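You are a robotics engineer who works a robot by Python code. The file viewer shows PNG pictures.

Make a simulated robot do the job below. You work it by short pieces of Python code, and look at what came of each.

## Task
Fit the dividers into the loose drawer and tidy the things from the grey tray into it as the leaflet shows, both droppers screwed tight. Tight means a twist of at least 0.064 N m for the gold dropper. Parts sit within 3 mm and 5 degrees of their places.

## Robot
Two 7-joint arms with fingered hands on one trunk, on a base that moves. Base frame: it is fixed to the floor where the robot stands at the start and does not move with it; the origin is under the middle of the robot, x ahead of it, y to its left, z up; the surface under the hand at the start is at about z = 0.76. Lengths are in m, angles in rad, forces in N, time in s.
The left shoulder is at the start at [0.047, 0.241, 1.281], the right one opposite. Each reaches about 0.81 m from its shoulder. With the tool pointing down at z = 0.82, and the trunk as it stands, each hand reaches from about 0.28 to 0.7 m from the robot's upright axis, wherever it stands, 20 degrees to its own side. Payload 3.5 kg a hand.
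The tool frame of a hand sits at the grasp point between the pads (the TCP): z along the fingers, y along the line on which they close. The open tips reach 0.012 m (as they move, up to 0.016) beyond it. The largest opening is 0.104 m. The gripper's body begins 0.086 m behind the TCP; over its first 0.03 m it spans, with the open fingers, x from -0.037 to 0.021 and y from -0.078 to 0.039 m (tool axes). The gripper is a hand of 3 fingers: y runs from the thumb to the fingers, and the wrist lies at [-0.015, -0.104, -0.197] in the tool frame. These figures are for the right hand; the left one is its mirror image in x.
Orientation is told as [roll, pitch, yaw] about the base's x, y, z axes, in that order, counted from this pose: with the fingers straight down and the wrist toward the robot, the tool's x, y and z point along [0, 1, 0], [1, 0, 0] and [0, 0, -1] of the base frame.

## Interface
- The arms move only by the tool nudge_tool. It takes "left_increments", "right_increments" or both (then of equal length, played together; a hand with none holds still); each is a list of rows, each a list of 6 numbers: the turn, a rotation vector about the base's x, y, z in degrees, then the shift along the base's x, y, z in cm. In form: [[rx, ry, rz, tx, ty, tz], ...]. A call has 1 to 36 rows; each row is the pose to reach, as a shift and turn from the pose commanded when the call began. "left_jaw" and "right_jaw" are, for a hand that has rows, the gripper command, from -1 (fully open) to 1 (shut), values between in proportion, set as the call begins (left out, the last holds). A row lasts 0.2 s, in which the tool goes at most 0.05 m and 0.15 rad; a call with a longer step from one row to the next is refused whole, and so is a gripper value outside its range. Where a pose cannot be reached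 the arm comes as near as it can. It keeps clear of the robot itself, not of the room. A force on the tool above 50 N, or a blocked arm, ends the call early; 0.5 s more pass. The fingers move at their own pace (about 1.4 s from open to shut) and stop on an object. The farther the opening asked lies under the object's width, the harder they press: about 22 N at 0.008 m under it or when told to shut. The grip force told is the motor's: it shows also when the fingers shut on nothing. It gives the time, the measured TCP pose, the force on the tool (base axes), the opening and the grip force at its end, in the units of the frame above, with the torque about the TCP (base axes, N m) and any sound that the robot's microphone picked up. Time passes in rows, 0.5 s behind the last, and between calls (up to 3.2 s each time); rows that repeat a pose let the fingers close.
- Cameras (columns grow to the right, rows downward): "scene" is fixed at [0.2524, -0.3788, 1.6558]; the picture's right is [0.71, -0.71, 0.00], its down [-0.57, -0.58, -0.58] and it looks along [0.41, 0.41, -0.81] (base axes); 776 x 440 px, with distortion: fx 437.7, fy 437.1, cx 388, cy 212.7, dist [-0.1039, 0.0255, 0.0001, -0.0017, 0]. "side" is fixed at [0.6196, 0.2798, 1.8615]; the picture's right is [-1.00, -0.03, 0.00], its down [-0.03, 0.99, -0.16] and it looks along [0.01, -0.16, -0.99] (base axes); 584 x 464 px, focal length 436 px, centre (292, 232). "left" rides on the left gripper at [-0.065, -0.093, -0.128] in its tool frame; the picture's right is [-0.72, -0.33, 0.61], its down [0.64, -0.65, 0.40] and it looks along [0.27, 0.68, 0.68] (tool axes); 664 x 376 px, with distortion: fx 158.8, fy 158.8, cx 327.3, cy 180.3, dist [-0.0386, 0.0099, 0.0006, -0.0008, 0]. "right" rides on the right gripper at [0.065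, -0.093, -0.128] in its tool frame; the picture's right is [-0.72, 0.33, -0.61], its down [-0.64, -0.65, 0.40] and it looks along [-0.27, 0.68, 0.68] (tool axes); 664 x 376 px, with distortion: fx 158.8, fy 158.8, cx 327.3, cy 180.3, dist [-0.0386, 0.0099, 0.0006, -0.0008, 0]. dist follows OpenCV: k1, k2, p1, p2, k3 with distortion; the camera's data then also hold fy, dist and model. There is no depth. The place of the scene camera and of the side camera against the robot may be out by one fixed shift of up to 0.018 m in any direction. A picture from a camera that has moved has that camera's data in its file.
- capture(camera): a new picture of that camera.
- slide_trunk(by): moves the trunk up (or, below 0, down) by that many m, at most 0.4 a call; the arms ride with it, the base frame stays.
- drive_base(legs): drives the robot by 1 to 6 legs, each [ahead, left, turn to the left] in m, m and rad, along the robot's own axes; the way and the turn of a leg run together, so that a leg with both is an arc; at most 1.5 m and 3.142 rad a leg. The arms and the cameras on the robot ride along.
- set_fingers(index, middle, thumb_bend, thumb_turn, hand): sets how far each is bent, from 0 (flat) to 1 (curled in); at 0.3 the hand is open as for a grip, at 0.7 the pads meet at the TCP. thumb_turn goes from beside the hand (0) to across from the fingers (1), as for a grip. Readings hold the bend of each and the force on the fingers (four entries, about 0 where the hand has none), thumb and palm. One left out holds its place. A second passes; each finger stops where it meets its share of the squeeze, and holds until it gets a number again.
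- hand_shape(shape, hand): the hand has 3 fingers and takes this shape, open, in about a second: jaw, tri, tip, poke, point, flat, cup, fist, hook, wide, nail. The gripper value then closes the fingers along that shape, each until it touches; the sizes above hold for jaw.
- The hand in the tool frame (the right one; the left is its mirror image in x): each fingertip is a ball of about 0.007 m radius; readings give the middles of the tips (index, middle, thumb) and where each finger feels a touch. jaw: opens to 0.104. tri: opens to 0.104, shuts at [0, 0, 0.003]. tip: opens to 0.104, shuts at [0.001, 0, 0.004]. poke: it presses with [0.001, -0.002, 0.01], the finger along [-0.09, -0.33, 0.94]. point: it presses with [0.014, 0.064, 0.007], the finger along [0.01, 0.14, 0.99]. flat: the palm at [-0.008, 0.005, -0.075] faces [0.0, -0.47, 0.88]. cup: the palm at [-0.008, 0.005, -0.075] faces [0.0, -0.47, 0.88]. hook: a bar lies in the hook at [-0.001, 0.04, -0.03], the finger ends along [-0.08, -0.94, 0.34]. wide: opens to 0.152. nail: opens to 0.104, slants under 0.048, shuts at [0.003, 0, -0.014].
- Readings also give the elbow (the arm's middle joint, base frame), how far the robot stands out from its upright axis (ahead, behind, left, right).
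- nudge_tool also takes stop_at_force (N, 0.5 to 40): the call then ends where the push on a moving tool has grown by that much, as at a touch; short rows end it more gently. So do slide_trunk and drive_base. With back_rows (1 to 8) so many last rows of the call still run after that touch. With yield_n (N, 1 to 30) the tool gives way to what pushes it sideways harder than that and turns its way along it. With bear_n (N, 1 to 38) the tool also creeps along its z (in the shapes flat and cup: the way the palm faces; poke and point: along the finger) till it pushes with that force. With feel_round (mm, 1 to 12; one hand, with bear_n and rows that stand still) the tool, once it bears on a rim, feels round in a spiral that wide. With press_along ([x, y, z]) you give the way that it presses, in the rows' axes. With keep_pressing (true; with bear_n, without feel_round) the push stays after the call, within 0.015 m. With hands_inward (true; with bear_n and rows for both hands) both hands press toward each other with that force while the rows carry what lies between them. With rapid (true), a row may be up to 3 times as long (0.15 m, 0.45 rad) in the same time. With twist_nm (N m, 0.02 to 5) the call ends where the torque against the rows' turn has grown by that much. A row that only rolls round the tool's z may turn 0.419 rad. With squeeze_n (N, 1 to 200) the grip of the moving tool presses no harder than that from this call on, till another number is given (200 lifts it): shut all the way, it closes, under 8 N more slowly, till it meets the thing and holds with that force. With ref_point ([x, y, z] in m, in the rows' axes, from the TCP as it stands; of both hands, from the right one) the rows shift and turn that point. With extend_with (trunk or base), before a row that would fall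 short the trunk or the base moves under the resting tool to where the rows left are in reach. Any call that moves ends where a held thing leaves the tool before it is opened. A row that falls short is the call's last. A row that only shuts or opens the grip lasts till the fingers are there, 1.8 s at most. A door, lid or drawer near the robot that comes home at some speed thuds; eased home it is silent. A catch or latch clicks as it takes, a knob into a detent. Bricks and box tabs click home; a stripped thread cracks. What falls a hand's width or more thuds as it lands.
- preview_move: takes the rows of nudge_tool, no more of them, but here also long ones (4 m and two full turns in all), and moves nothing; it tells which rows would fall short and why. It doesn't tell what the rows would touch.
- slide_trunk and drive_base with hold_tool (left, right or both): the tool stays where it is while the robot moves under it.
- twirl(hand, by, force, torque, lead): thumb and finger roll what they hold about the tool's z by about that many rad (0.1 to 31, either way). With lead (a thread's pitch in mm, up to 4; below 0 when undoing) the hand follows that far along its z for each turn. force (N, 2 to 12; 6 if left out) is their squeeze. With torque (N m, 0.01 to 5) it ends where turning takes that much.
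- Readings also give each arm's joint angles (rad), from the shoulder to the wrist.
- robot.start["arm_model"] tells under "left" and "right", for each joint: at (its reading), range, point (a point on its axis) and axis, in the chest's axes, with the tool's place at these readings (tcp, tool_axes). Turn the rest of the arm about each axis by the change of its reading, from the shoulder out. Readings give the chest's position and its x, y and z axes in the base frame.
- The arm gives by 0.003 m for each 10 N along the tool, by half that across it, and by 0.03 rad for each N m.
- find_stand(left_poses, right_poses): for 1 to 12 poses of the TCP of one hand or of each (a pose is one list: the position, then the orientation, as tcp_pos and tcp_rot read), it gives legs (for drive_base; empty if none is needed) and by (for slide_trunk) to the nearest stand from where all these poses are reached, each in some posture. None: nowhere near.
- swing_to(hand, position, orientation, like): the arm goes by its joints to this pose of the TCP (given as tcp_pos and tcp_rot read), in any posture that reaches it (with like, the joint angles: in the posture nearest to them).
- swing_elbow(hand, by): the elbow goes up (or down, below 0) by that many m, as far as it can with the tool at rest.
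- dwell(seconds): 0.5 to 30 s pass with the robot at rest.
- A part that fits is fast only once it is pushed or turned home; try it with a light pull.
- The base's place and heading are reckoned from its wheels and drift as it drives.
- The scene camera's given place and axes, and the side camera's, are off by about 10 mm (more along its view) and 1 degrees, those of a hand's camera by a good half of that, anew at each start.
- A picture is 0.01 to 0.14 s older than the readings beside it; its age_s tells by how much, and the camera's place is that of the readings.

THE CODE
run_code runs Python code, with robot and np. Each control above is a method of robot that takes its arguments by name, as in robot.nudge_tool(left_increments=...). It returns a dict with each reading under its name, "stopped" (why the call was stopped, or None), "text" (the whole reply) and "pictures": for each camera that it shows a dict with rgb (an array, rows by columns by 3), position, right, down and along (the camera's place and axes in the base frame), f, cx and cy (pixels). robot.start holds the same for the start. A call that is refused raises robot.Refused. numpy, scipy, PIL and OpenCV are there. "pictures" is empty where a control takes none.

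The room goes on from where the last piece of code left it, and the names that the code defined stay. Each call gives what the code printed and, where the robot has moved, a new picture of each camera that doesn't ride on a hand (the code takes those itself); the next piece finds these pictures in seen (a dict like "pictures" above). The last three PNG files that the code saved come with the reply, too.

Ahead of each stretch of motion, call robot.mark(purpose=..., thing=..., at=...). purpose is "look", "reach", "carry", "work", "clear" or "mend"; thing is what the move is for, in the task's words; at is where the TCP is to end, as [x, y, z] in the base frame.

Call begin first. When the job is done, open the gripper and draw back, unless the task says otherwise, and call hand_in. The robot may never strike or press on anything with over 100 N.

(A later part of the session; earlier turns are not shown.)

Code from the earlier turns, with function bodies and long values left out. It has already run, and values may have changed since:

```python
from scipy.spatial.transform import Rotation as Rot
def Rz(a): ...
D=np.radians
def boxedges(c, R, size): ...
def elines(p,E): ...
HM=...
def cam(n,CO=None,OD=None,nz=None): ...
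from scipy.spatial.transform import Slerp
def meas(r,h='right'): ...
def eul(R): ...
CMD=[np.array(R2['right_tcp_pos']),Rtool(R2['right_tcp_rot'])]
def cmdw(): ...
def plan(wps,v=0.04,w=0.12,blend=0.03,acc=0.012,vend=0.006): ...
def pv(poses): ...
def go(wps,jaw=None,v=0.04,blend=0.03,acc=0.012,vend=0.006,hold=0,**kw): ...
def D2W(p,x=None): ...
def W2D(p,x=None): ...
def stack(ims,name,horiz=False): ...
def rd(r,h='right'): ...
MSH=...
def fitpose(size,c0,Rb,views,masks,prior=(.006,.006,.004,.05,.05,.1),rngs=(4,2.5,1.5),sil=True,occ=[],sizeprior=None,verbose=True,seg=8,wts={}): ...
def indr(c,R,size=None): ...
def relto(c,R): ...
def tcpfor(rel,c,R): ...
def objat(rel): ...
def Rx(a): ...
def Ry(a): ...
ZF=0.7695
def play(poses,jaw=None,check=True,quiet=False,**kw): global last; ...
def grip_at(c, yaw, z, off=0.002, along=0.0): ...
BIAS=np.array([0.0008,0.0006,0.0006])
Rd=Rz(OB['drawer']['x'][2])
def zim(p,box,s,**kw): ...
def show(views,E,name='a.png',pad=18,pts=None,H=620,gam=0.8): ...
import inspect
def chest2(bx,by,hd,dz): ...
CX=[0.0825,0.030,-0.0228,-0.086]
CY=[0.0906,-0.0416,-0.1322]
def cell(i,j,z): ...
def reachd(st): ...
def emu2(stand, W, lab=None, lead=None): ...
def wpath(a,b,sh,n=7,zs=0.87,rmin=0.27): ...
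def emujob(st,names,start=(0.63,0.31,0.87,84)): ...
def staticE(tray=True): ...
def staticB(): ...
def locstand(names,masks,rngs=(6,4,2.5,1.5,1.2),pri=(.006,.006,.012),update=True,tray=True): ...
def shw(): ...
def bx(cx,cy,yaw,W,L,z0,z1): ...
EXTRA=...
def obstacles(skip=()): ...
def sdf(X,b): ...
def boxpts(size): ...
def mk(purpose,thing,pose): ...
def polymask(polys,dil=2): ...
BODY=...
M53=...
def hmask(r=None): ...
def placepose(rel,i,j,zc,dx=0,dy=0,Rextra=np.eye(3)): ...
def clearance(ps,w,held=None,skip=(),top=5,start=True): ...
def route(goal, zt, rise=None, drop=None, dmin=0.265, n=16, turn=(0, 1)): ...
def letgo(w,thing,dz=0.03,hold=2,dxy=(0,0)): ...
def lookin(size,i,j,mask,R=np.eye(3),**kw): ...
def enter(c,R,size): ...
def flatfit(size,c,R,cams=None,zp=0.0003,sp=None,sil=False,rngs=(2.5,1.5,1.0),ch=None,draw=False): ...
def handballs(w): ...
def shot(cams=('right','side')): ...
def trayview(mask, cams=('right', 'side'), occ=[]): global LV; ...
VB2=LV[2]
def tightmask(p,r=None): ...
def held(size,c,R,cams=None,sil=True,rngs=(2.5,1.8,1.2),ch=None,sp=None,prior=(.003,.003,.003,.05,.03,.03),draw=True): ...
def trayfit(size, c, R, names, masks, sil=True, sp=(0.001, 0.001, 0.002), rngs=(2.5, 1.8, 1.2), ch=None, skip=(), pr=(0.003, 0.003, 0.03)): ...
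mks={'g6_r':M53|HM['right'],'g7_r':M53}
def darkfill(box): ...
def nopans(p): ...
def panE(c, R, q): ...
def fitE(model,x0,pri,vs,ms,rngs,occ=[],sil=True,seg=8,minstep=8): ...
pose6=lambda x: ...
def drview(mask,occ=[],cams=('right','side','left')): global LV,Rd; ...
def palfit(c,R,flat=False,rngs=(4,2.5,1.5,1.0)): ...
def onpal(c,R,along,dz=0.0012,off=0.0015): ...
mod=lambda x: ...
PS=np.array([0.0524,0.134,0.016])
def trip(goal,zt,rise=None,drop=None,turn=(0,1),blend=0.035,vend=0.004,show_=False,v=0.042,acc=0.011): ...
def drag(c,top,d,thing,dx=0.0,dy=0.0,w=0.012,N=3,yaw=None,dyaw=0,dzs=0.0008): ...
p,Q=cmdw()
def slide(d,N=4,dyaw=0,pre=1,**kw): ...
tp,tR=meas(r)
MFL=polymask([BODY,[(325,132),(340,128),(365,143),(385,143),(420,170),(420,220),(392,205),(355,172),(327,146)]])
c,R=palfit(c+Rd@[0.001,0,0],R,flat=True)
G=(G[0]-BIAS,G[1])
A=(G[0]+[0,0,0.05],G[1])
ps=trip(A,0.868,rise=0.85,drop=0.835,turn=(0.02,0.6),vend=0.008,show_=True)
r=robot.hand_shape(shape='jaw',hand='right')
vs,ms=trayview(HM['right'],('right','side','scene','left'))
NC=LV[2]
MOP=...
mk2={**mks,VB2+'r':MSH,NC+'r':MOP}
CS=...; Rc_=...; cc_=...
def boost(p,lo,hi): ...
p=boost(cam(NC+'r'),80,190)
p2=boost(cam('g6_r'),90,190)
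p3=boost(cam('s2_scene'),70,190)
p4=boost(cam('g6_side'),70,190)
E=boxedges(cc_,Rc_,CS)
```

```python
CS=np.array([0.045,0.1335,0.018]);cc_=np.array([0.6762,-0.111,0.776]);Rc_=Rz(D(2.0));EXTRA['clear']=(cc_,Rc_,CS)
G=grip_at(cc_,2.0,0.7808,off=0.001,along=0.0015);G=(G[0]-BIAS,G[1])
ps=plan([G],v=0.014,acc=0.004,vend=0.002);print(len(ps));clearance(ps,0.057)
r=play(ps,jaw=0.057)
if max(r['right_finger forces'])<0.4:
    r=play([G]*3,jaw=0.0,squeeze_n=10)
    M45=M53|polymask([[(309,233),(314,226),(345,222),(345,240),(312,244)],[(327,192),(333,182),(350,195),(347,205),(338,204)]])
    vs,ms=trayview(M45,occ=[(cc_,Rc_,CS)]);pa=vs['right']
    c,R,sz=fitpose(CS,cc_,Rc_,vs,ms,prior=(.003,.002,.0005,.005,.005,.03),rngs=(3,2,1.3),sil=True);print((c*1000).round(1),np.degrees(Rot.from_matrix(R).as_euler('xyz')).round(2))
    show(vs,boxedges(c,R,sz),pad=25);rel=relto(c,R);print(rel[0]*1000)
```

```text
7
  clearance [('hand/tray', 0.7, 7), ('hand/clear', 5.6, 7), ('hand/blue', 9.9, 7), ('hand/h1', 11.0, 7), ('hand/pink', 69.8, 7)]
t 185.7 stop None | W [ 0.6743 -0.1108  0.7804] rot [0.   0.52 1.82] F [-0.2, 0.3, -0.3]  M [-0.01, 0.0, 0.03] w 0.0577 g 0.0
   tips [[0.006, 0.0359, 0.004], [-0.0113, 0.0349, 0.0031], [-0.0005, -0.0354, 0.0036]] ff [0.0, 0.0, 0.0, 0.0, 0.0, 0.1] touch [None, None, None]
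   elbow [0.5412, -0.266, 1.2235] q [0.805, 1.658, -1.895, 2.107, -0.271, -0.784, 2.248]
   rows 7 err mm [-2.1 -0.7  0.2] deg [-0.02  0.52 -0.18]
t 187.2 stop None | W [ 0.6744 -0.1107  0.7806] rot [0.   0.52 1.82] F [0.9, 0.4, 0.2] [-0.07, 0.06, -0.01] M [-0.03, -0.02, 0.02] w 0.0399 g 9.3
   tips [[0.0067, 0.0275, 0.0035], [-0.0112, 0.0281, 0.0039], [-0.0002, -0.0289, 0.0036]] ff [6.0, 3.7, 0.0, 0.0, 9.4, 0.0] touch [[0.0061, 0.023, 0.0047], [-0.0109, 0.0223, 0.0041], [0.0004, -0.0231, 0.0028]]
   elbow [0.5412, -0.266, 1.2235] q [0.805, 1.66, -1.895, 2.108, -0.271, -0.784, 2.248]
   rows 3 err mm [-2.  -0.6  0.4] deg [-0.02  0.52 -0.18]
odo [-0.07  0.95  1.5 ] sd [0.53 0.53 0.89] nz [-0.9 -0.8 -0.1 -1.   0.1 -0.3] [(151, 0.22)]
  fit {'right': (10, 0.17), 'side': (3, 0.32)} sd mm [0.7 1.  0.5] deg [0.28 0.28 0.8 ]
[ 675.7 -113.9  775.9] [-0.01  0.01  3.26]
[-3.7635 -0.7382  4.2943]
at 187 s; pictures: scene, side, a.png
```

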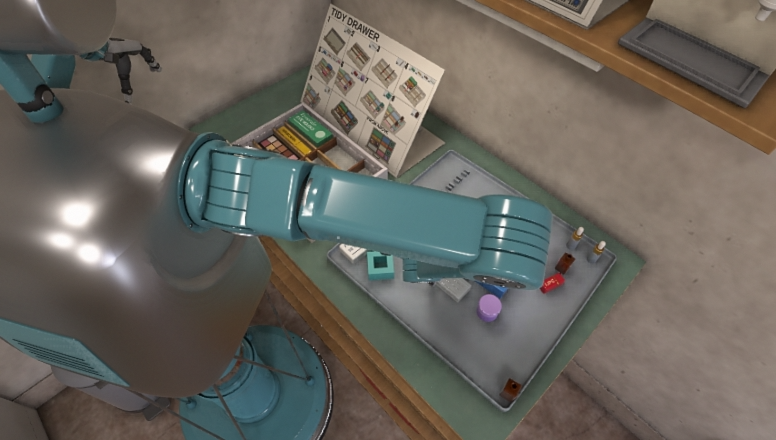

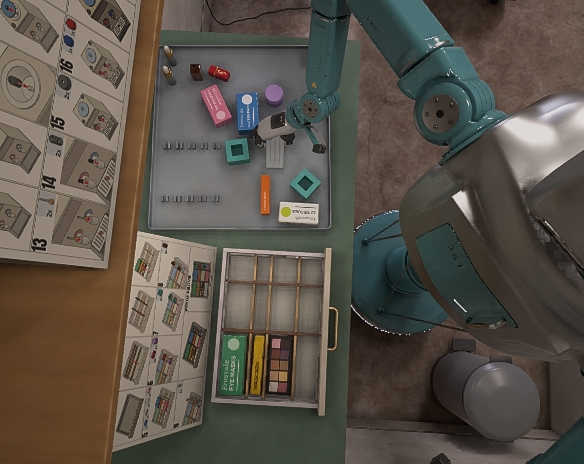

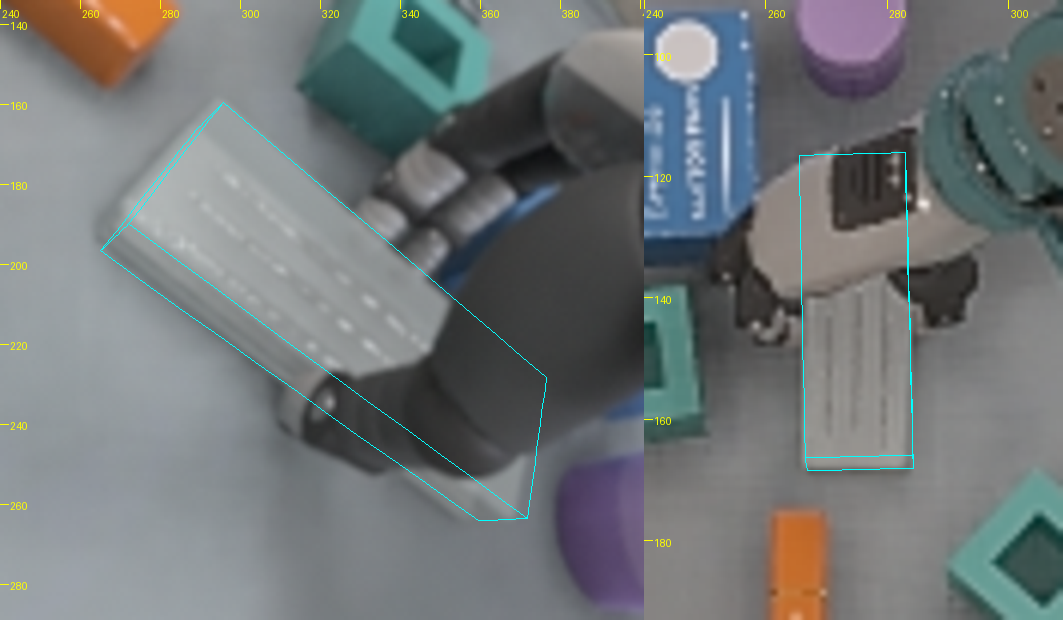

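```python
c=np.array([0.6752,-0.111,0.776]);R=Rz(D(2.6));rel=relto(c,R);del EXTRA['clear']
mk('carry','clear case',placepose(rel,3,0,0.818))
r=go([(G[0]+[0,0,0.018],G[1])],v=0.008,acc=0.004,vend=0.004,hold=1)
n=shot(('right',));pb=cam(n+'r')
E=boxedges(c,R,CS);E2=boxedges(*objat(rel),CS)
stack([zim(boost(pa,60,200),(250,145,390,280),5.5,lines=elines(pa,E)),zim(boost(pb,60,200),(250,145,390,280),5.5,lines=elines(pa,E))],'a.png',True)
```

```text
t 188.3 stop None | W [ 0.675  -0.1104  0.7982] rot [0.   0.52 1.82] F [0.6, 0.1, -0.5]  M [0.0, -0.01, -0.01] w 0.0398 g 10.4
   tips [[0.0067, 0.0275, 0.0035], [-0.0114, 0.0271, 0.0046], [-0.0002, -0.0289, 0.0036]] ff [5.8, 3.6, 0.1, 0.0, 9.3, 0.0] touch [[0.0059, 0.0237, 0.0038], [-0.011, 0.0226, 0.0043], [0.0001, -0.0228, 0.0031]]
   elbow [0.5342, -0.2692, 1.2357] q [0.81, 1.716, -1.866, 2.162, -0.227, -0.775, 2.192]
   rows 5 err mm [-1.4 -0.3  0. ] deg [-0.02  0.52 -0.18]
at 188 s; pictures: scene, side, a.png
```

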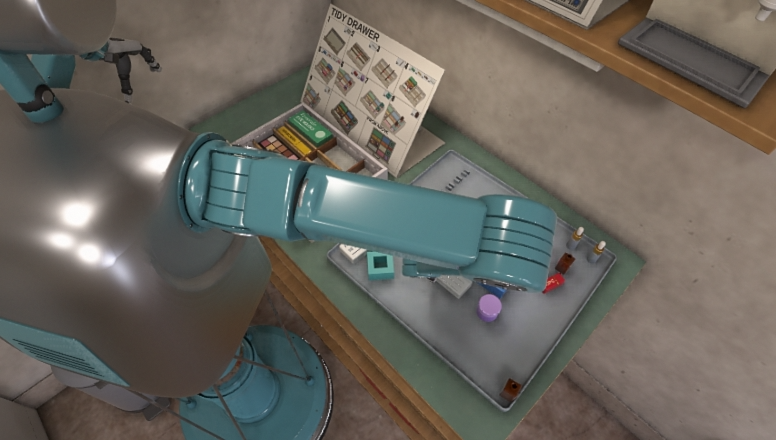

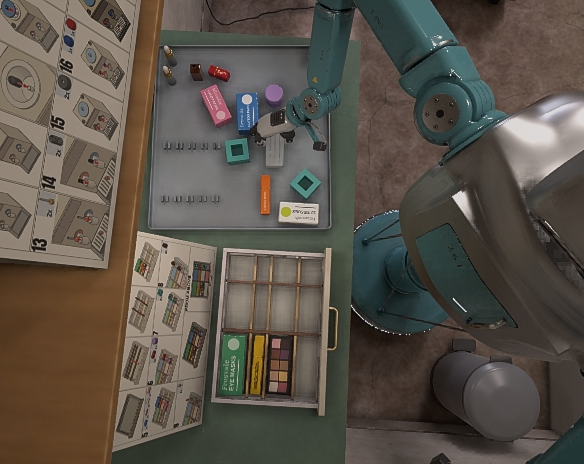

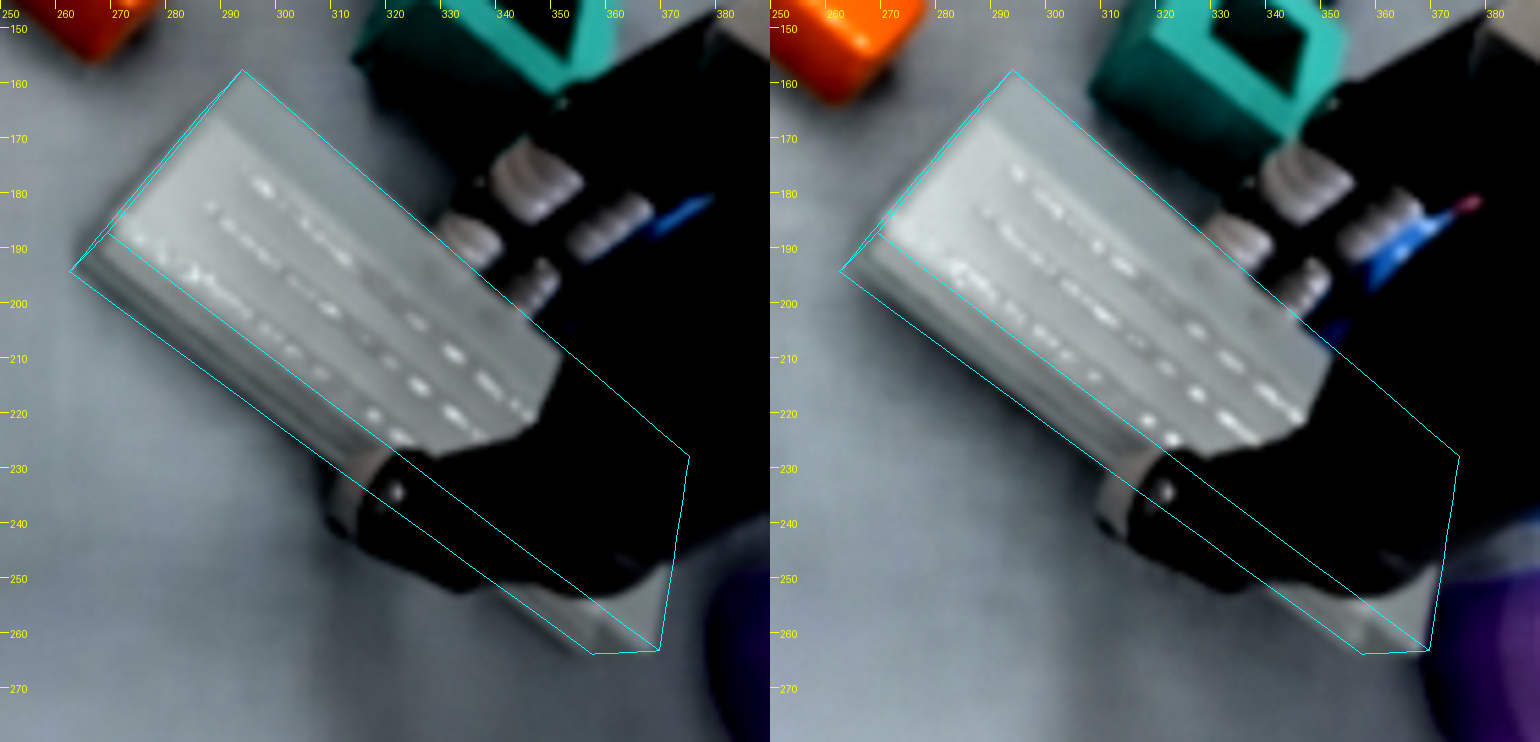

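```python
ROLL=24
def casepose(rel,ex=-0.0628,ez=0.800,dy=0,roll=ROLL):
    Rr=Ry(roll);cd=np.array([ex,CY[0]+dy,ez])+Rr@[-CS[0]/2,0,CS[2]/2];return tcpfor(rel,D2W(cd),Rd@Rr)
P0=casepose(rel);P=casepose(rel,ez=0.812,ex=-0.0615);print(P0[0],eul(P0[1]))
ps=trip(P,0.86,rise=0.835,drop=0.85,vend=0.005,v=0.034,acc=0.009,blend=0.03,turn=(0.45,1))
clearance(ps+[P0],0.044,held=(rel,CS),top=8)
print(pv(ps+[P0]))
```

```text
[0.5908 0.4419 0.8207] [-0.2671 23.9986 -2.1052]
  dmin 0.262 rows 22 xmax 0.681 every row is in reach
  clearance [('hand/in2', 1.3, 23), ('hand/wall0', 4.3, 23), ('held/wall6', 5.5, 23), ('held/in2', 5.8, 23), ('held/in3', 6.8, 23), ('held/wall2', 9.6, 22), ('hand/in7', 12.1, 23), ('hand/blue', 12.9, 1), ('hand/leaflet', 136.6, 10)]
every row is in reach
at 188 s; pictures: scene, side
```

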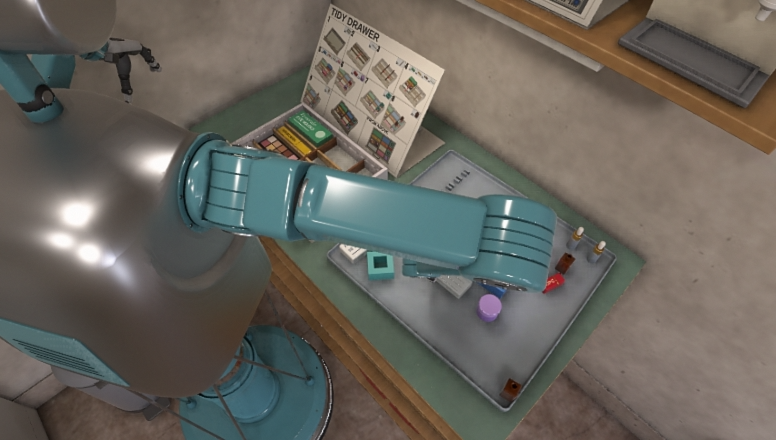

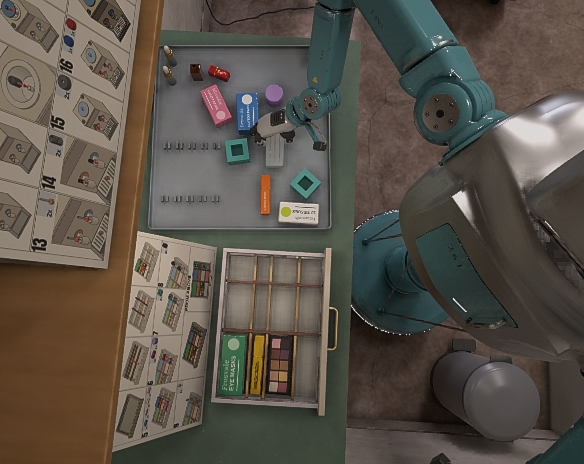

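```python
r=play(ps)
c,R=objat(rel);indr(c,R);print('meas-cmd',(np.array(r['right_tcp_pos'])-CMD[0])*1000)
vs,ms=drview(M45,[(c,R,CS)])
c1,R1=held(CS,c,R,rngs=(3,2,1.3),prior=(.002,.002,.002,.015,.015,.015))
stack([zim(boost(vs['right'],40,190),(250,145,390,280),5.5),zim(boost(vs['side'],40,190),(275,320,335,410),8)],'b.png',True)
```

```text
t 193.0 stop None | W [0.5917 0.4414 0.831 ] rot [-0.06 24.41 -2.13] F [-0.2, 0.5, -0.5]  M [0.01, 0.0, -0.01] w 0.0394 g 9.9
   tips [[0.0067, 0.0275, 0.0035], [-0.0114, 0.0271, 0.0046], [-0.0002, -0.0289, 0.0036]] ff [5.7, 3.5, 0.1, 0.1, 9.0, 0.0] touch [[0.0062, 0.0229, 0.0048], [-0.0106, 0.023, 0.0045], [0.0, -0.0229, 0.0027]]
   elbow [0.5963, 0.1492, 1.0744] q [1.129, 0.042, -1.363, 1.244, 0.782, -1.595, 1.759]
   rows 22 err mm [-0.4 -0.5 -1.7] deg [ 0.21  0.4  -0.11]
  in drawer: c mm [-78.4  90.6 829.4] tilt x,y / yaw [ 0. 24.  0.] 
meas-cmd [-0.3759 -0.4738 -1.7271]
  drawer moved mm [0.03 0.06] deg 0.03 cam noise [-0.8  0.5 -1.  -1.2  0.2  1.1 -0.2  0.  -0.1 -0.  -0.2 -0. ]
  fit {'right': (11, 0.15), 'left': (27, 0.1)} sd mm [0.3 0.4 0.6] deg [0.56 0.55 0.32]
  in drawer: c mm [-78.7  91.8 830.2] tilt x,y / yaw [ 0.35 24.39 -0.95] [ 45.  133.5  18. ]
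at 193 s; pictures: scene, side, a.png, b.png
```

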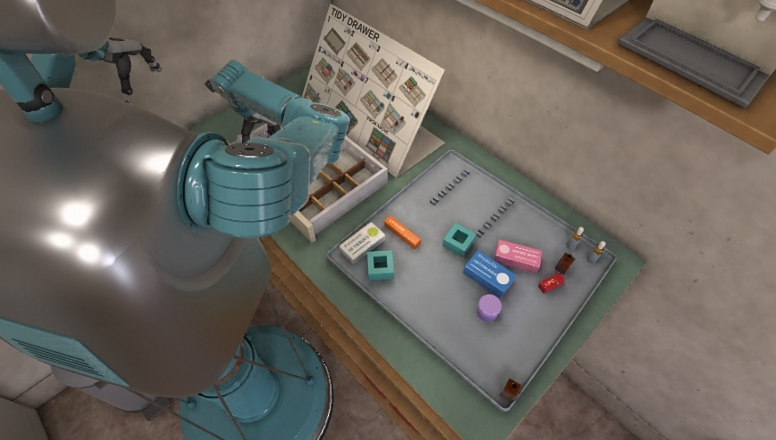

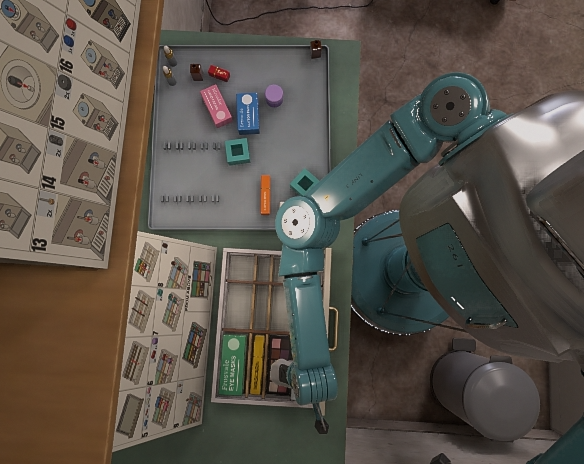

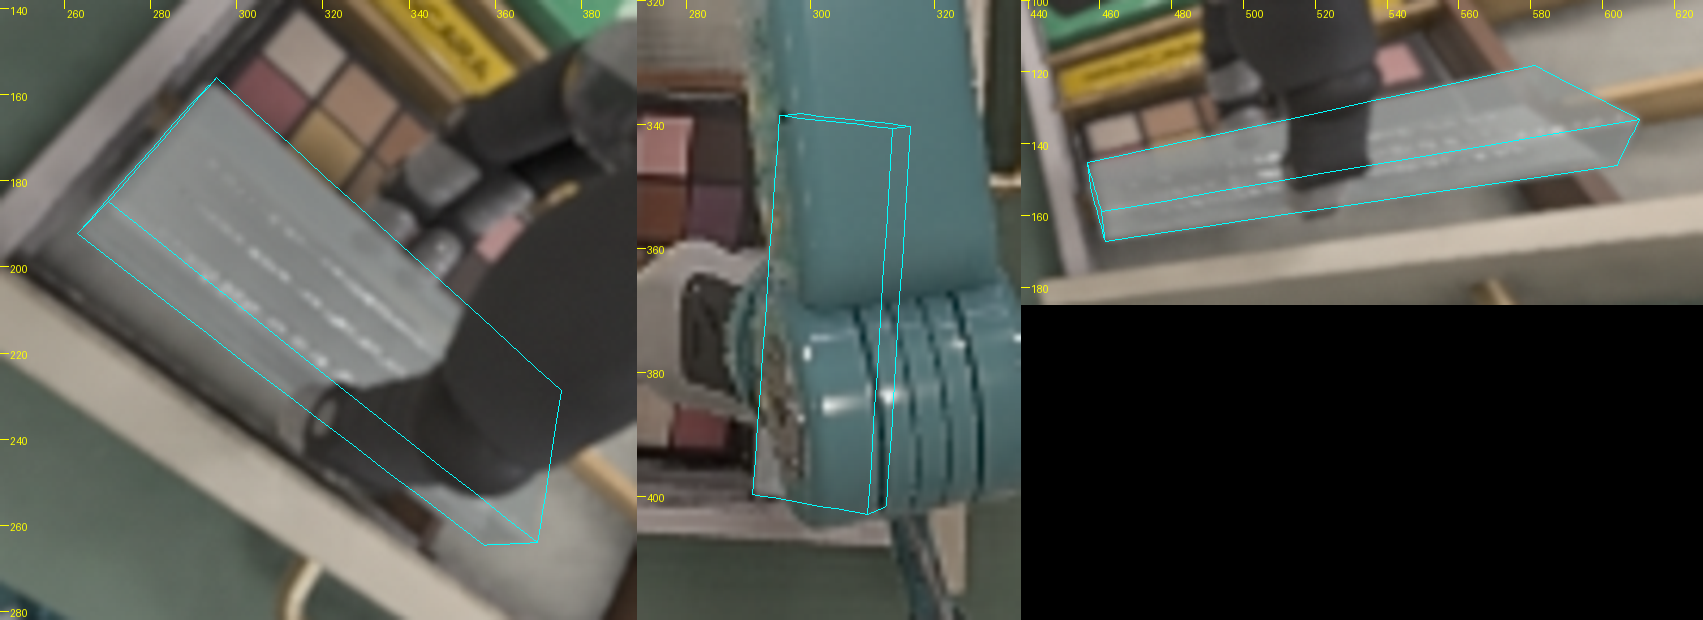

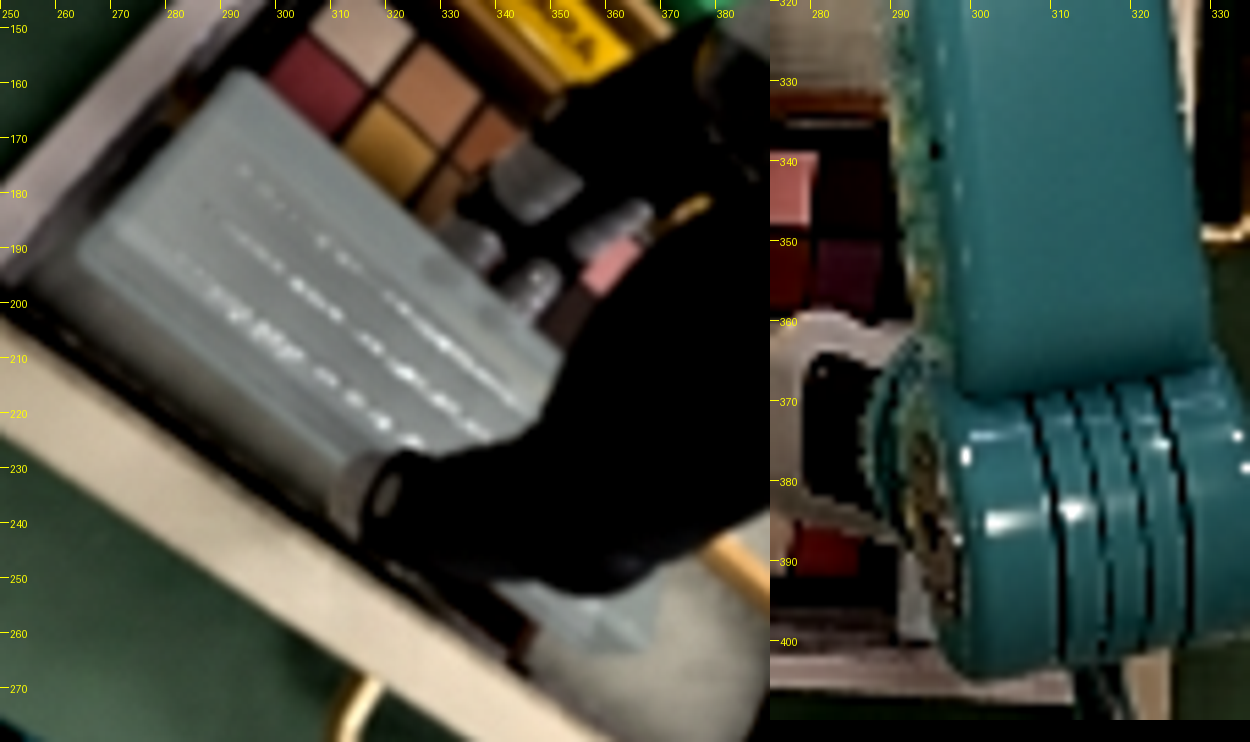

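```python
rel=relto(c1,R1);P0=casepose(rel,ez=0.8012)
ps=plan([P0],v=0.005,acc=0.004,vend=0.002);clearance(ps,0.044,held=(rel,CS));print(len(ps),P0[0]-cmdw()[0])
r=play(ps,stop_at_force=3,squeeze_n=4)
c,R=objat(rel);vs,ms=drview(M45,[(c,R,CS)])
c1,R1=held(CS,c,R,rngs=(2.5,2,1.3),prior=(.002,.002,.002,.015,.015,.015))
print('back edge',(W2D(c1+R1@[CS[0]/2,0,-CS[2]/2])*1000).round(1))
```

```text
clearance [('hand/in2', 1.8, 4), ('hand/wall0', 4.6, 4), ('held/wall6', 5.9, 4), ('held/in2', 6.7, 4), ('held/in3', 7.5, 4), ('hand/leaflet', 169.2, 4)]
4 [-0.001  -0.0011 -0.0116]
t 194.1 stop None | W [0.5893 0.4425 0.8221] rot [-0.29 24.47 -1.22] F [0.9, 0.2, -0.3]  M [-0.03, 0.0, 0.0] w 0.0419 g 3.9
   tips [[0.0046, 0.027, 0.0037], [-0.0102, 0.027, 0.004], [0.0003, -0.0298, 0.0034]] ff [2.3, 2.1, 0.0, 0.0, 4.2, 0.1] touch [[0.0053, 0.0219, 0.0041], [-0.0092, 0.0219, 0.0045], [0.0001, -0.0249, 0.003]]
   elbow [0.593, 0.1485, 1.0743] q [1.115, 0.038, -1.374, 1.22, 0.77, -1.564, 1.738]
   rows 4 err mm [-1.7  1.7  1. ] deg [ 0.32  0.85 -0.2 ]
  drawer moved mm [ 0.04 -0.11] deg -0.01 cam noise [ 0.3  0.4 -0.2 -1.4  1.7  1.1 -0.2  0.  -0.1 -0.  -0.2 -0. ]
  fit {'right': (12, 0.16), 'left': (25, 0.09)} sd mm [0.2 0.5 0.5] deg [0.54 0.54 0.27]
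  in drawer: c mm [-80.   91.8 820.1] tilt x,y / yaw [ 0.14 24.08 -0.5 ] [ 45.  133.5  18. ]
back edge [-63.2  91.7 802.7]
at 194 s; pictures: scene, side, a.png
```

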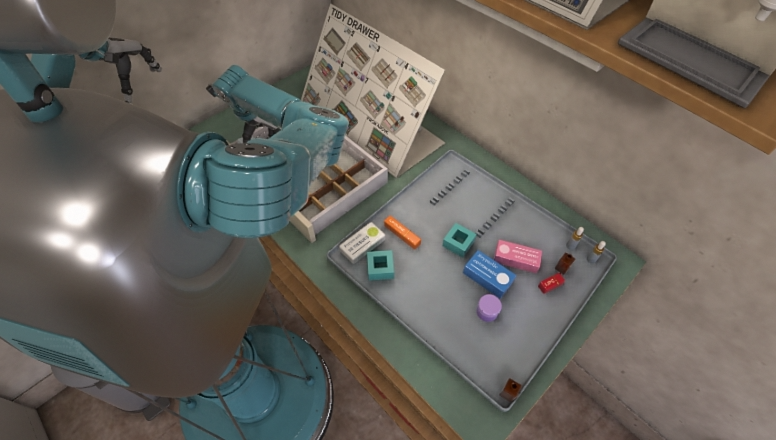

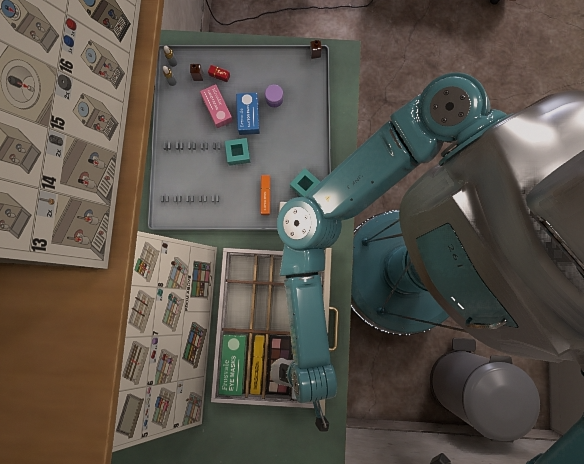

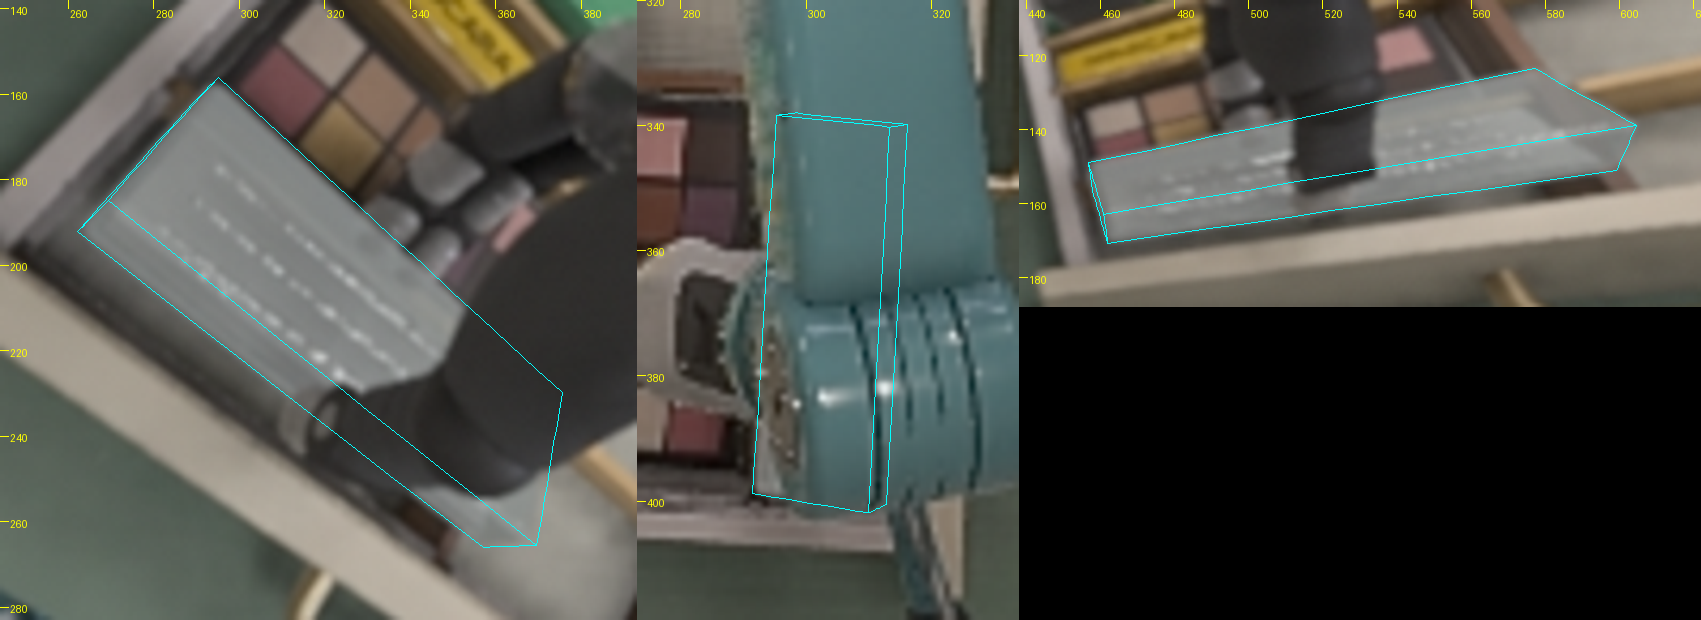

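```python
def sim2(W,H,cx,cz,roll,mu_p=1.0,mu=0.45,hc=0.001,vf=0.037,vt=0.037,walls=(),T=0.45,dt=2e-5,rb=0.0065,damp=1.0):
    # box in the x-z plane; roll>0: +x side down; balls on both sides back off at vf, vt
    I=(W*W+H*H)/12;th=-np.radians(roll);x,z=cx,cz;vx=vz=w=0.0;k=3e5;cd=2*np.sqrt(k)*0.5*damp
    u=np.array([np.cos(th),np.sin(th)]);n=np.array([-np.sin(th),np.cos(th)])
    bf=np.array([cx,cz])+u*(W/2+rb)+n*hc;bt=np.array([cx,cz])-u*(W/2+rb)+n*hc;import math
    vmax=0
    for i in range(int(T/dt)):
        t=i*dt;c_,s_=math.cos(th),math.sin(th);Fx=0.0;Fz=-9.81;M=0.0;C=[]
        for (b0,vv,sg) in((bf,vf,1),(bt,vt,-1)):
            m=min(vv*t,0.004);px=b0[0]+u[0]*sg*m;pz=b0[1]+u[1]*sg*m;a=(px-x)*c_+(pz-z)*s_;b=-(px-x)*s_+(pz-z)*c_
            qa=max(-W/2,min(W/2,a));qb=max(-H/2,min(H/2,b));d=math.hypot(a-qa,b-qb)
            if 0<d<rb:
                na,nb=(qa-a)/d,(qb-b)/d;mv=vv if vv*t<0.004 else 0
                C.append((qa*c_-qb*s_,qa*s_+qb*c_,na*c_-nb*s_,na*s_+nb*c_,rb-d,mu_p,u[0]*sg*mv,u[1]*sg*mv))
        for a in(-W/2,W/2):
            for b in(-H/2,H/2):
                rx,rz=a*c_-b*s_,a*s_+b*c_;X,Z=x+rx,z+rz
                if Z<ZF: C.append((rx,rz,0,1,ZF-Z,mu,0,0))
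                for x0,x1,zt in walls:
                    if x0<X<x1 and Z<zt:
                        o=min((X-x0,-1,0),(x1-X,1,0),(zt-Z,0,1));C.append((rx,rz,o[1],o[2],o[0],mu,0,0))
        for x0,x1,zt in walls:
            for X in(x0,x1):
                a=(X-x)*c_+(zt-z)*s_;b=-(X-x)*s_+(zt-z)*c_
                if abs(a)<W/2 and abs(b)<H/2:
                    o=min((W/2-a,-1,0),(a+W/2,1,0),(b+H/2,0,1));C.append((X-x,zt-z,o[1]*c_-o[2]*s_,o[1]*s_+o[2]*c_,o[0],mu,0,0))
        for rx,rz,nx,nz,d,m,ux,uz in C:
            px,pz=vx-w*rz-ux,vz+w*rx-uz;vn=px*nx+pz*nz;N=max(0,k*d-cd*vn);vt_=-px*nz+pz*nx;Ft=-max(-m*N,min(m*N,4000*vt_))
            fx,fz=N*nx-Ft*nz,N*nz+Ft*nx;Fx+=fx;Fz+=fz;M+=rx*fz-rz*fx
        vx+=Fx*dt;vz+=Fz*dt;w+=M/I*dt;x+=vx*dt;z+=vz*dt;th+=w*dt;vmax=max(vmax,-vz)
        if t>0.1 and abs(vx)+abs(vz)+abs(w)*0.02<1e-3: break
    return round(x*1000,1),round((z-ZF-H/2)*1000,1),round(-np.degrees(th),1),round(vmax,2)
WF=[(-0.0586,-0.0536,0.7965),(-0.14,-0.1132,0.799),(-0.14,-0.1173,0.826)]
for roll,cx,cz in[(24,-0.080,0.820),(24,-0.077,0.820),(24,-0.074,0.820),(24,-0.071,0.820),(15,-0.079,0.817),(15,-0.077,0.817),(10,-0.079,0.815),(8,-0.082,0.831),(0,-0.0859,0.836)]:
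    print(roll,cx,cz,[sim2(0.045,0.018,cx,cz,roll,mu_p=mp,mu=m_,walls=WF,dt=4e-5) for mp,m_ in((1.0,0.45),(1.5,0.7),(0.6,0.35))])
```

```text
24 -0.08 0.82 [(np.float64(-81.9), np.float64(-0.0), np.float64(0.0), np.float64(0.86)), (np.float64(-82.5), np.float64(-0.0), np.float64(0.0), np.float64(0.75)), (np.float64(-83.2), np.float64(-0.0), np.float64(-0.0), np.float64(0.89))]
24 -0.077 0.82 [(np.float64(-82.4), np.float64(-0.0), np.float64(0.0), np.float64(0.65)), (np.float64(-82.6), np.float64(10.0), np.float64(-30.1), np.float64(0.65)), (np.float64(-87.1), np.float64(-0.0), np.float64(0.0), np.float64(0.84))]
24 -0.074 0.82 [(np.float64(-78.9), np.float64(12.5), np.float64(-40.6), np.float64(0.62)), (np.float64(-78.7), np.float64(12.5), np.float64(-40.9), np.float64(0.62)), (np.float64(-81.0), np.float64(11.9), np.float64(-38.0), np.float64(0.63))]
24 -0.071 0.82 [(np.float64(-76.1), np.float64(13.2), np.float64(-45.0), np.float64(0.58)), (np.float64(-77.6), np.float64(12.8), np.float64(-42.5), np.float64(0.58)), (np.float64(-75.9), np.float64(13.3), np.float64(-45.4), np.float64(0.58))]
15 -0.079 0.817 [(np.float64(-85.5), np.float64(-0.0), np.float64(0.0), np.float64(0.79)), (np.float64(-81.5), np.float64(-0.0), np.float64(0.0), np.float64(0.69)), (np.float64(-85.1), np.float64(-0.0), np.float64(-0.0), np.float64(0.83))]
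15 -0.077 0.817 [(np.float64(-82.4), np.float64(-0.0), np.float64(0.0), np.float64(0.61)), (np.float64(-82.5), np.float64(10.2), np.float64(-30.6), np.float64(0.62)), (np.float64(-82.9), np.float64(-0.0), np.float64(0.0), np.float64(0.61))]
10 -0.079 0.815 [(np.float64(-82.0), np.float64(-0.0), np.float64(0.0), np.float64(0.6)), (np.float64(-82.6), np.float64(9.9), np.float64(-29.4), np.float64(0.6)), (np.float64(-82.4), np.float64(-0.0), np.float64(0.0), np.float64(0.59))]
8 -0.082 0.831 [(np.float64(-82.5), np.float64(-0.0), np.float64(-0.0), np.float64(0.95)), (np.float64(-82.4), np.float64(-0.0), np.float64(-0.0), np.float64(0.95)), (np.float64(-82.4), np.float64(-0.0), np.float64(-0.0), np.float64(0.95))]
0 -0.0859 0.836 [(np.float64(-85.9), np.float64(2.0), np.float64(-0.0), np.float64(1.06)), (np.float64(-85.9), np.float64(2.0), np.float64(-0.0), np.float64(1.06)), (np.float64(-85.9), np.float64(2.0), np.float64(-0.0), np.float64(1.06))]
at 194 s; pictures: none, as the robot has not moved
```

```python
src=inspect.getsource(sim2).replace('k=3e5','k=6e4').replace("return round(x*1000,1),round((z-ZF-H/2)*1000,1),round(-np.degrees(th),1),round(vmax,2)","return (round(float(x)*1000,1),round(-float(np.degrees(th))))");exec(src)
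for roll,cx,cz in[(24,-0.080,0.820),(24,-0.0815,0.820),(24,-0.083,0.822),(24,-0.085,0.826),(18,-0.082,0.826),(18,-0.084,0.826),(12,-0.084,0.829),(0,-0.0859,0.836)]:
    print(roll,cx,cz,[sim2(0.045,0.018,cx,cz,roll,mu_p=mp,mu=m_,walls=WF,dt=5e-5,damp=dp,vt=vt) for mp,m_,dp,vt in((1.0,0.45,2,0.037),(1.5,0.7,2,0.037),(0.6,0.35,2,0.037),(1.0,0.45,3,0.037),(1.0,0.45,2,0.02),(1.0,0.6,1.4,0.06))])
```

```text
24 -0.08 0.82 [(-81.7, 0), (-81.2, 0), (-83.4, 0), (-81.8, 0), (-81.7, 0), (-81.4, 0)]
24 -0.0815 0.82 [(-83.2, 0), (-81.4, 0), (-84.9, 0), (-83.3, 0), (-83.2, 0), (-82.9, 0)]
24 -0.083 0.822 [(-84.7, 0), (-81.1, 0), (-86.4, 0), (-84.8, 0), (-84.7, 0), (-84.3, 0)]
24 -0.085 0.826 [(-86.7, 0), (-81.3, 0), (-88.5, 0), (-86.7, 0), (-86.7, 0), (-86.1, 0)]
18 -0.082 0.826 [(-83.5, 0), (-82.2, 0), (-84.6, 0), (-83.5, 0), (-83.5, 0), (-83.4, 0)]
18 -0.084 0.826 [(-85.5, 0), (-84.2, 0), (-86.6, 0), (-85.5, 0), (-85.5, 0), (-85.4, 0)]
12 -0.084 0.829 [(-85.1, 0), (-84.6, 0), (-85.5, 0), (-85.1, 0), (-85.1, 0), (-85.1, 0)]
0 -0.0859 0.836 [(-85.9, 0), (-85.9, 0), (-85.9, 0), (-85.9, 0), (-85.9, 0), (-85.9, 0)]
at 194 s; pictures: none, as the robot has not moved
```

```python
rel=relto(c1,R1);P0=tcpfor(rel,D2W(np.array([-0.0838,CY[0],0.8280])),Rd@Ry(15));print(P0[0])
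p,Q=cmdw()
ps=[(p+(P0[0]-p)*[0.2,0.5,0.65],Slerp([0,1],Rot.from_matrix([Q,P0[1]]))(0.5).as_matrix()),P0];clearance(ps,0.05,held=(rel,CS))
r=play(ps)
c,R=objat(rel);vs,ms=drview(M45,[(c,R,CS)])
c1,R1=held(CS,c,R,rngs=(2.5,2,1.3),prior=(.002,.002,.002,.015,.015,.015))
e=W2D(c1)[:2]-[-0.0838,CY[0]];print(e*1000)
if np.linalg.norm(e)<0.0013 and max(r['right_finger forces'])<6:
    r=letgo(0.052,'clear case',dz=0.025)
    c=D2W(np.array([CX[3],CY[0],ZF+0.009]));vs,ms=drview(M53|M45,[(c,Rd,CS)]);c,R=flatfit(CS,c,Rd,sil=True,rngs=(4,2.5,1.5),draw=True)
    stack([zim(boost(vs['right'],30,170),(230,160,370,295),5.5),zim(boost(vs['side'],30,170),(275,320,335,410),8)],'b.png',True)
```

```text
[0.5871 0.4397 0.8295]
  clearance [('hand/wall0', 0.3, 2), ('hand/in2', 3.2, 1), ('held/wall6', 7.1, 1), ('held/wall2', 8.4, 1), ('held/in2', 9.3, 1), ('hand/leaflet', 169.2, 1)]
t 194.9 stop None | W [0.5872 0.4389 0.8288] rot [-0.86 15.13 -0.99] F [-0.3, 0.3, -0.2]  M [0.0, -0.02, -0.03] w 0.0418 g 4.1
   tips [[0.0046, 0.027, 0.0037], [-0.0102, 0.027, 0.004], [0.0003, -0.0298, 0.0034]] ff [2.1, 2.3, 0.0, 0.1, 4.2, 0.1] touch [[0.0049, 0.0215, 0.0038], [-0.0104, 0.0219, 0.0044], [-0.0001, -0.0245, 0.0024]]
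   elbow [0.5934, 0.1547, 1.0762] q [1.141, 0.023, -1.473, 1.316, 0.67, -1.639, 1.866]
   rows 2 err mm [ 0.1 -0.7 -0.7] deg [ 0.04  0.6  -0.3 ]
  drawer moved mm [-0.04  0.05] deg -0.0 cam noise [ 0.1  0.1 -0.2 -0.6  0.9  0.8 -0.1  1.3  0.1 -0.5 -0.2 -0.6]
  fit {'right': (11, 0.22), 'side': (2, 0.56), 'left': (20, 0.1)} sd mm [0.3 0.4 0.6] deg [0.59 0.69 0.27]
  in drawer: c mm [-83.1  89.1 824.7] tilt x,y / yaw [-1.37 15.33 -0.16] [ 45.  133.5  18. ]
[ 0.6977 -1.5238]
at 195 s; pictures: scene, side, a.png
```

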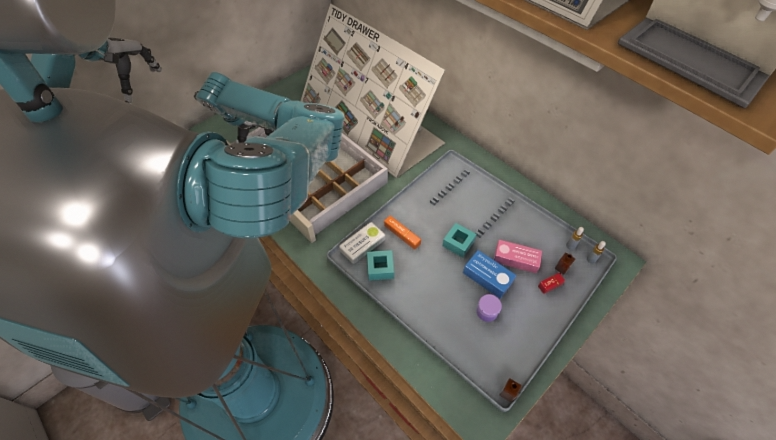

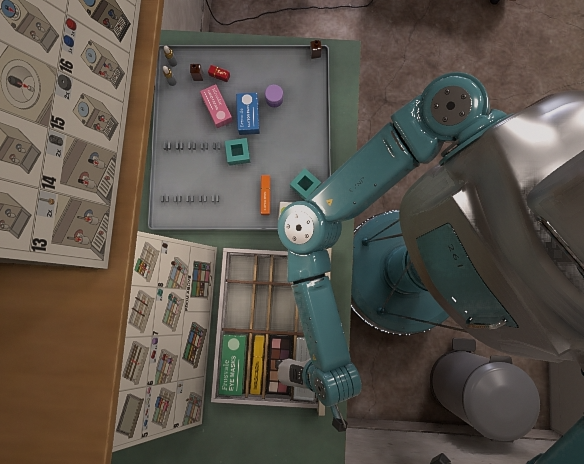

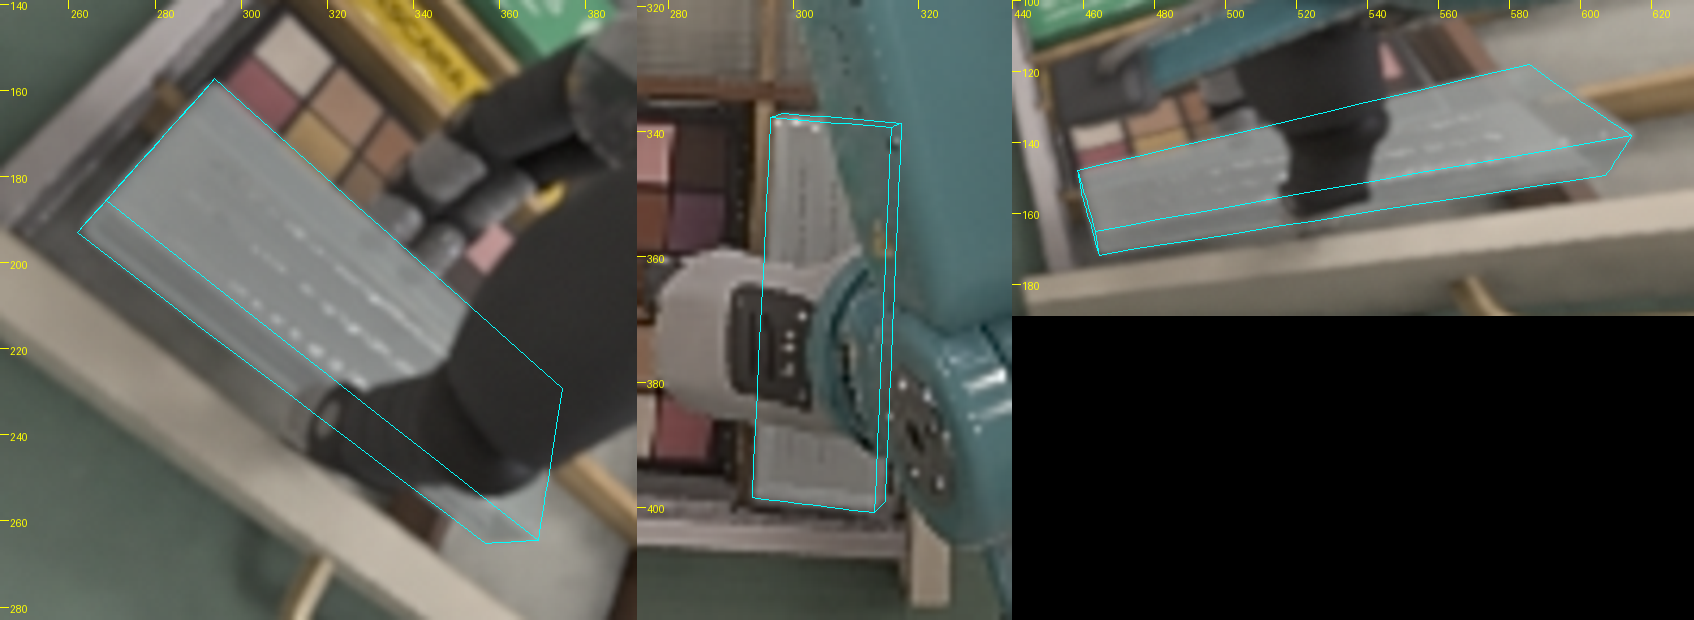

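```python
p,Q=cmdw()
r=play([(p+Rd@[-0.0005,0.0013,0.0018],Rd@Rx(1.0)@Rd.T@Q)])
r=letgo(0.052,'clear case',dz=0.025)
c=D2W(np.array([CX[3],CY[0],ZF+0.009]));vs,ms=drview(M53|M45,[(c,Rd,CS)]);c,R=flatfit(CS,c,Rd,sil=True,rngs=(4,2.5,1.5),draw=True)
stack([zim(boost(vs['right'],30,170),(230,160,370,295),5.5),zim(boost(vs['side'],30,170),(275,320,335,410),8)],'b.png',True)
```

```text
t 195.5 stop None | W [0.5852 0.4406 0.8307] rot [ 0.23 14.84 -0.53] F [-0.8, 0.4, 0.4]  M [0.01, 0.02, -0.03] w 0.0418 g 4.1
   tips [[0.0046, 0.027, 0.0037], [-0.0102, 0.027, 0.004], [0.0003, -0.0298, 0.0034]] ff [2.0, 2.3, 0.0, 0.0, 4.3, 0.0] touch [[0.0042, 0.0219, 0.004], [-0.0096, 0.0225, 0.004], [0.0007, -0.0239, 0.0018]]
   elbow [0.5921, 0.1539, 1.0808] q [1.14, 0.03, -1.47, 1.332, 0.661, -1.63, 1.876]
   rows 1 err mm [-1.4 -0.3 -0.6] deg [ 0.08  0.33 -0.12]
t 197.8 stop None | W [0.5866 0.4406 0.8559] rot [ 0.23 14.95 -0.53] F [-0.9, 0.5, 0.5]  M [-0.03, 0.0, 0.02] w 0.0517 g 0.1
   tips [[0.0049, 0.0334, 0.0045], [-0.0112, 0.0326, 0.0044], [0.0004, -0.0338, 0.003]] ff [0.0, 0.0, 0.1, 0.0, 0.0, 0.0] touch [None, None, None]
   elbow [0.5969, 0.1545, 1.087] q [1.169, 0.042, -1.436, 1.391, 0.686, -1.695, 1.876]
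   rows 5 err mm [-0.  -0.3 -0.4] deg [ 0.09  0.44 -0.12]
  drawer moved mm [0.01 0.05] deg -0.06 cam noise [ 0.1 -0.   0.4 -1.2  0.5  0.7 -0.1 -0.  -0.1  0.  -0.1 -0. ]
  fit {'right': (7, 0.3), 'left': (13, 0.35)} sd mm [0.3 0.3 0.3] deg [0.06 0.06 0.34]
  in drawer: c mm [-89.1  89.5 778.6] tilt x,y / yaw [ 0.   -0.   -0.06] [ 45.  133.5  18. ]
at 198 s; pictures: scene, side, a.png, b.png
```

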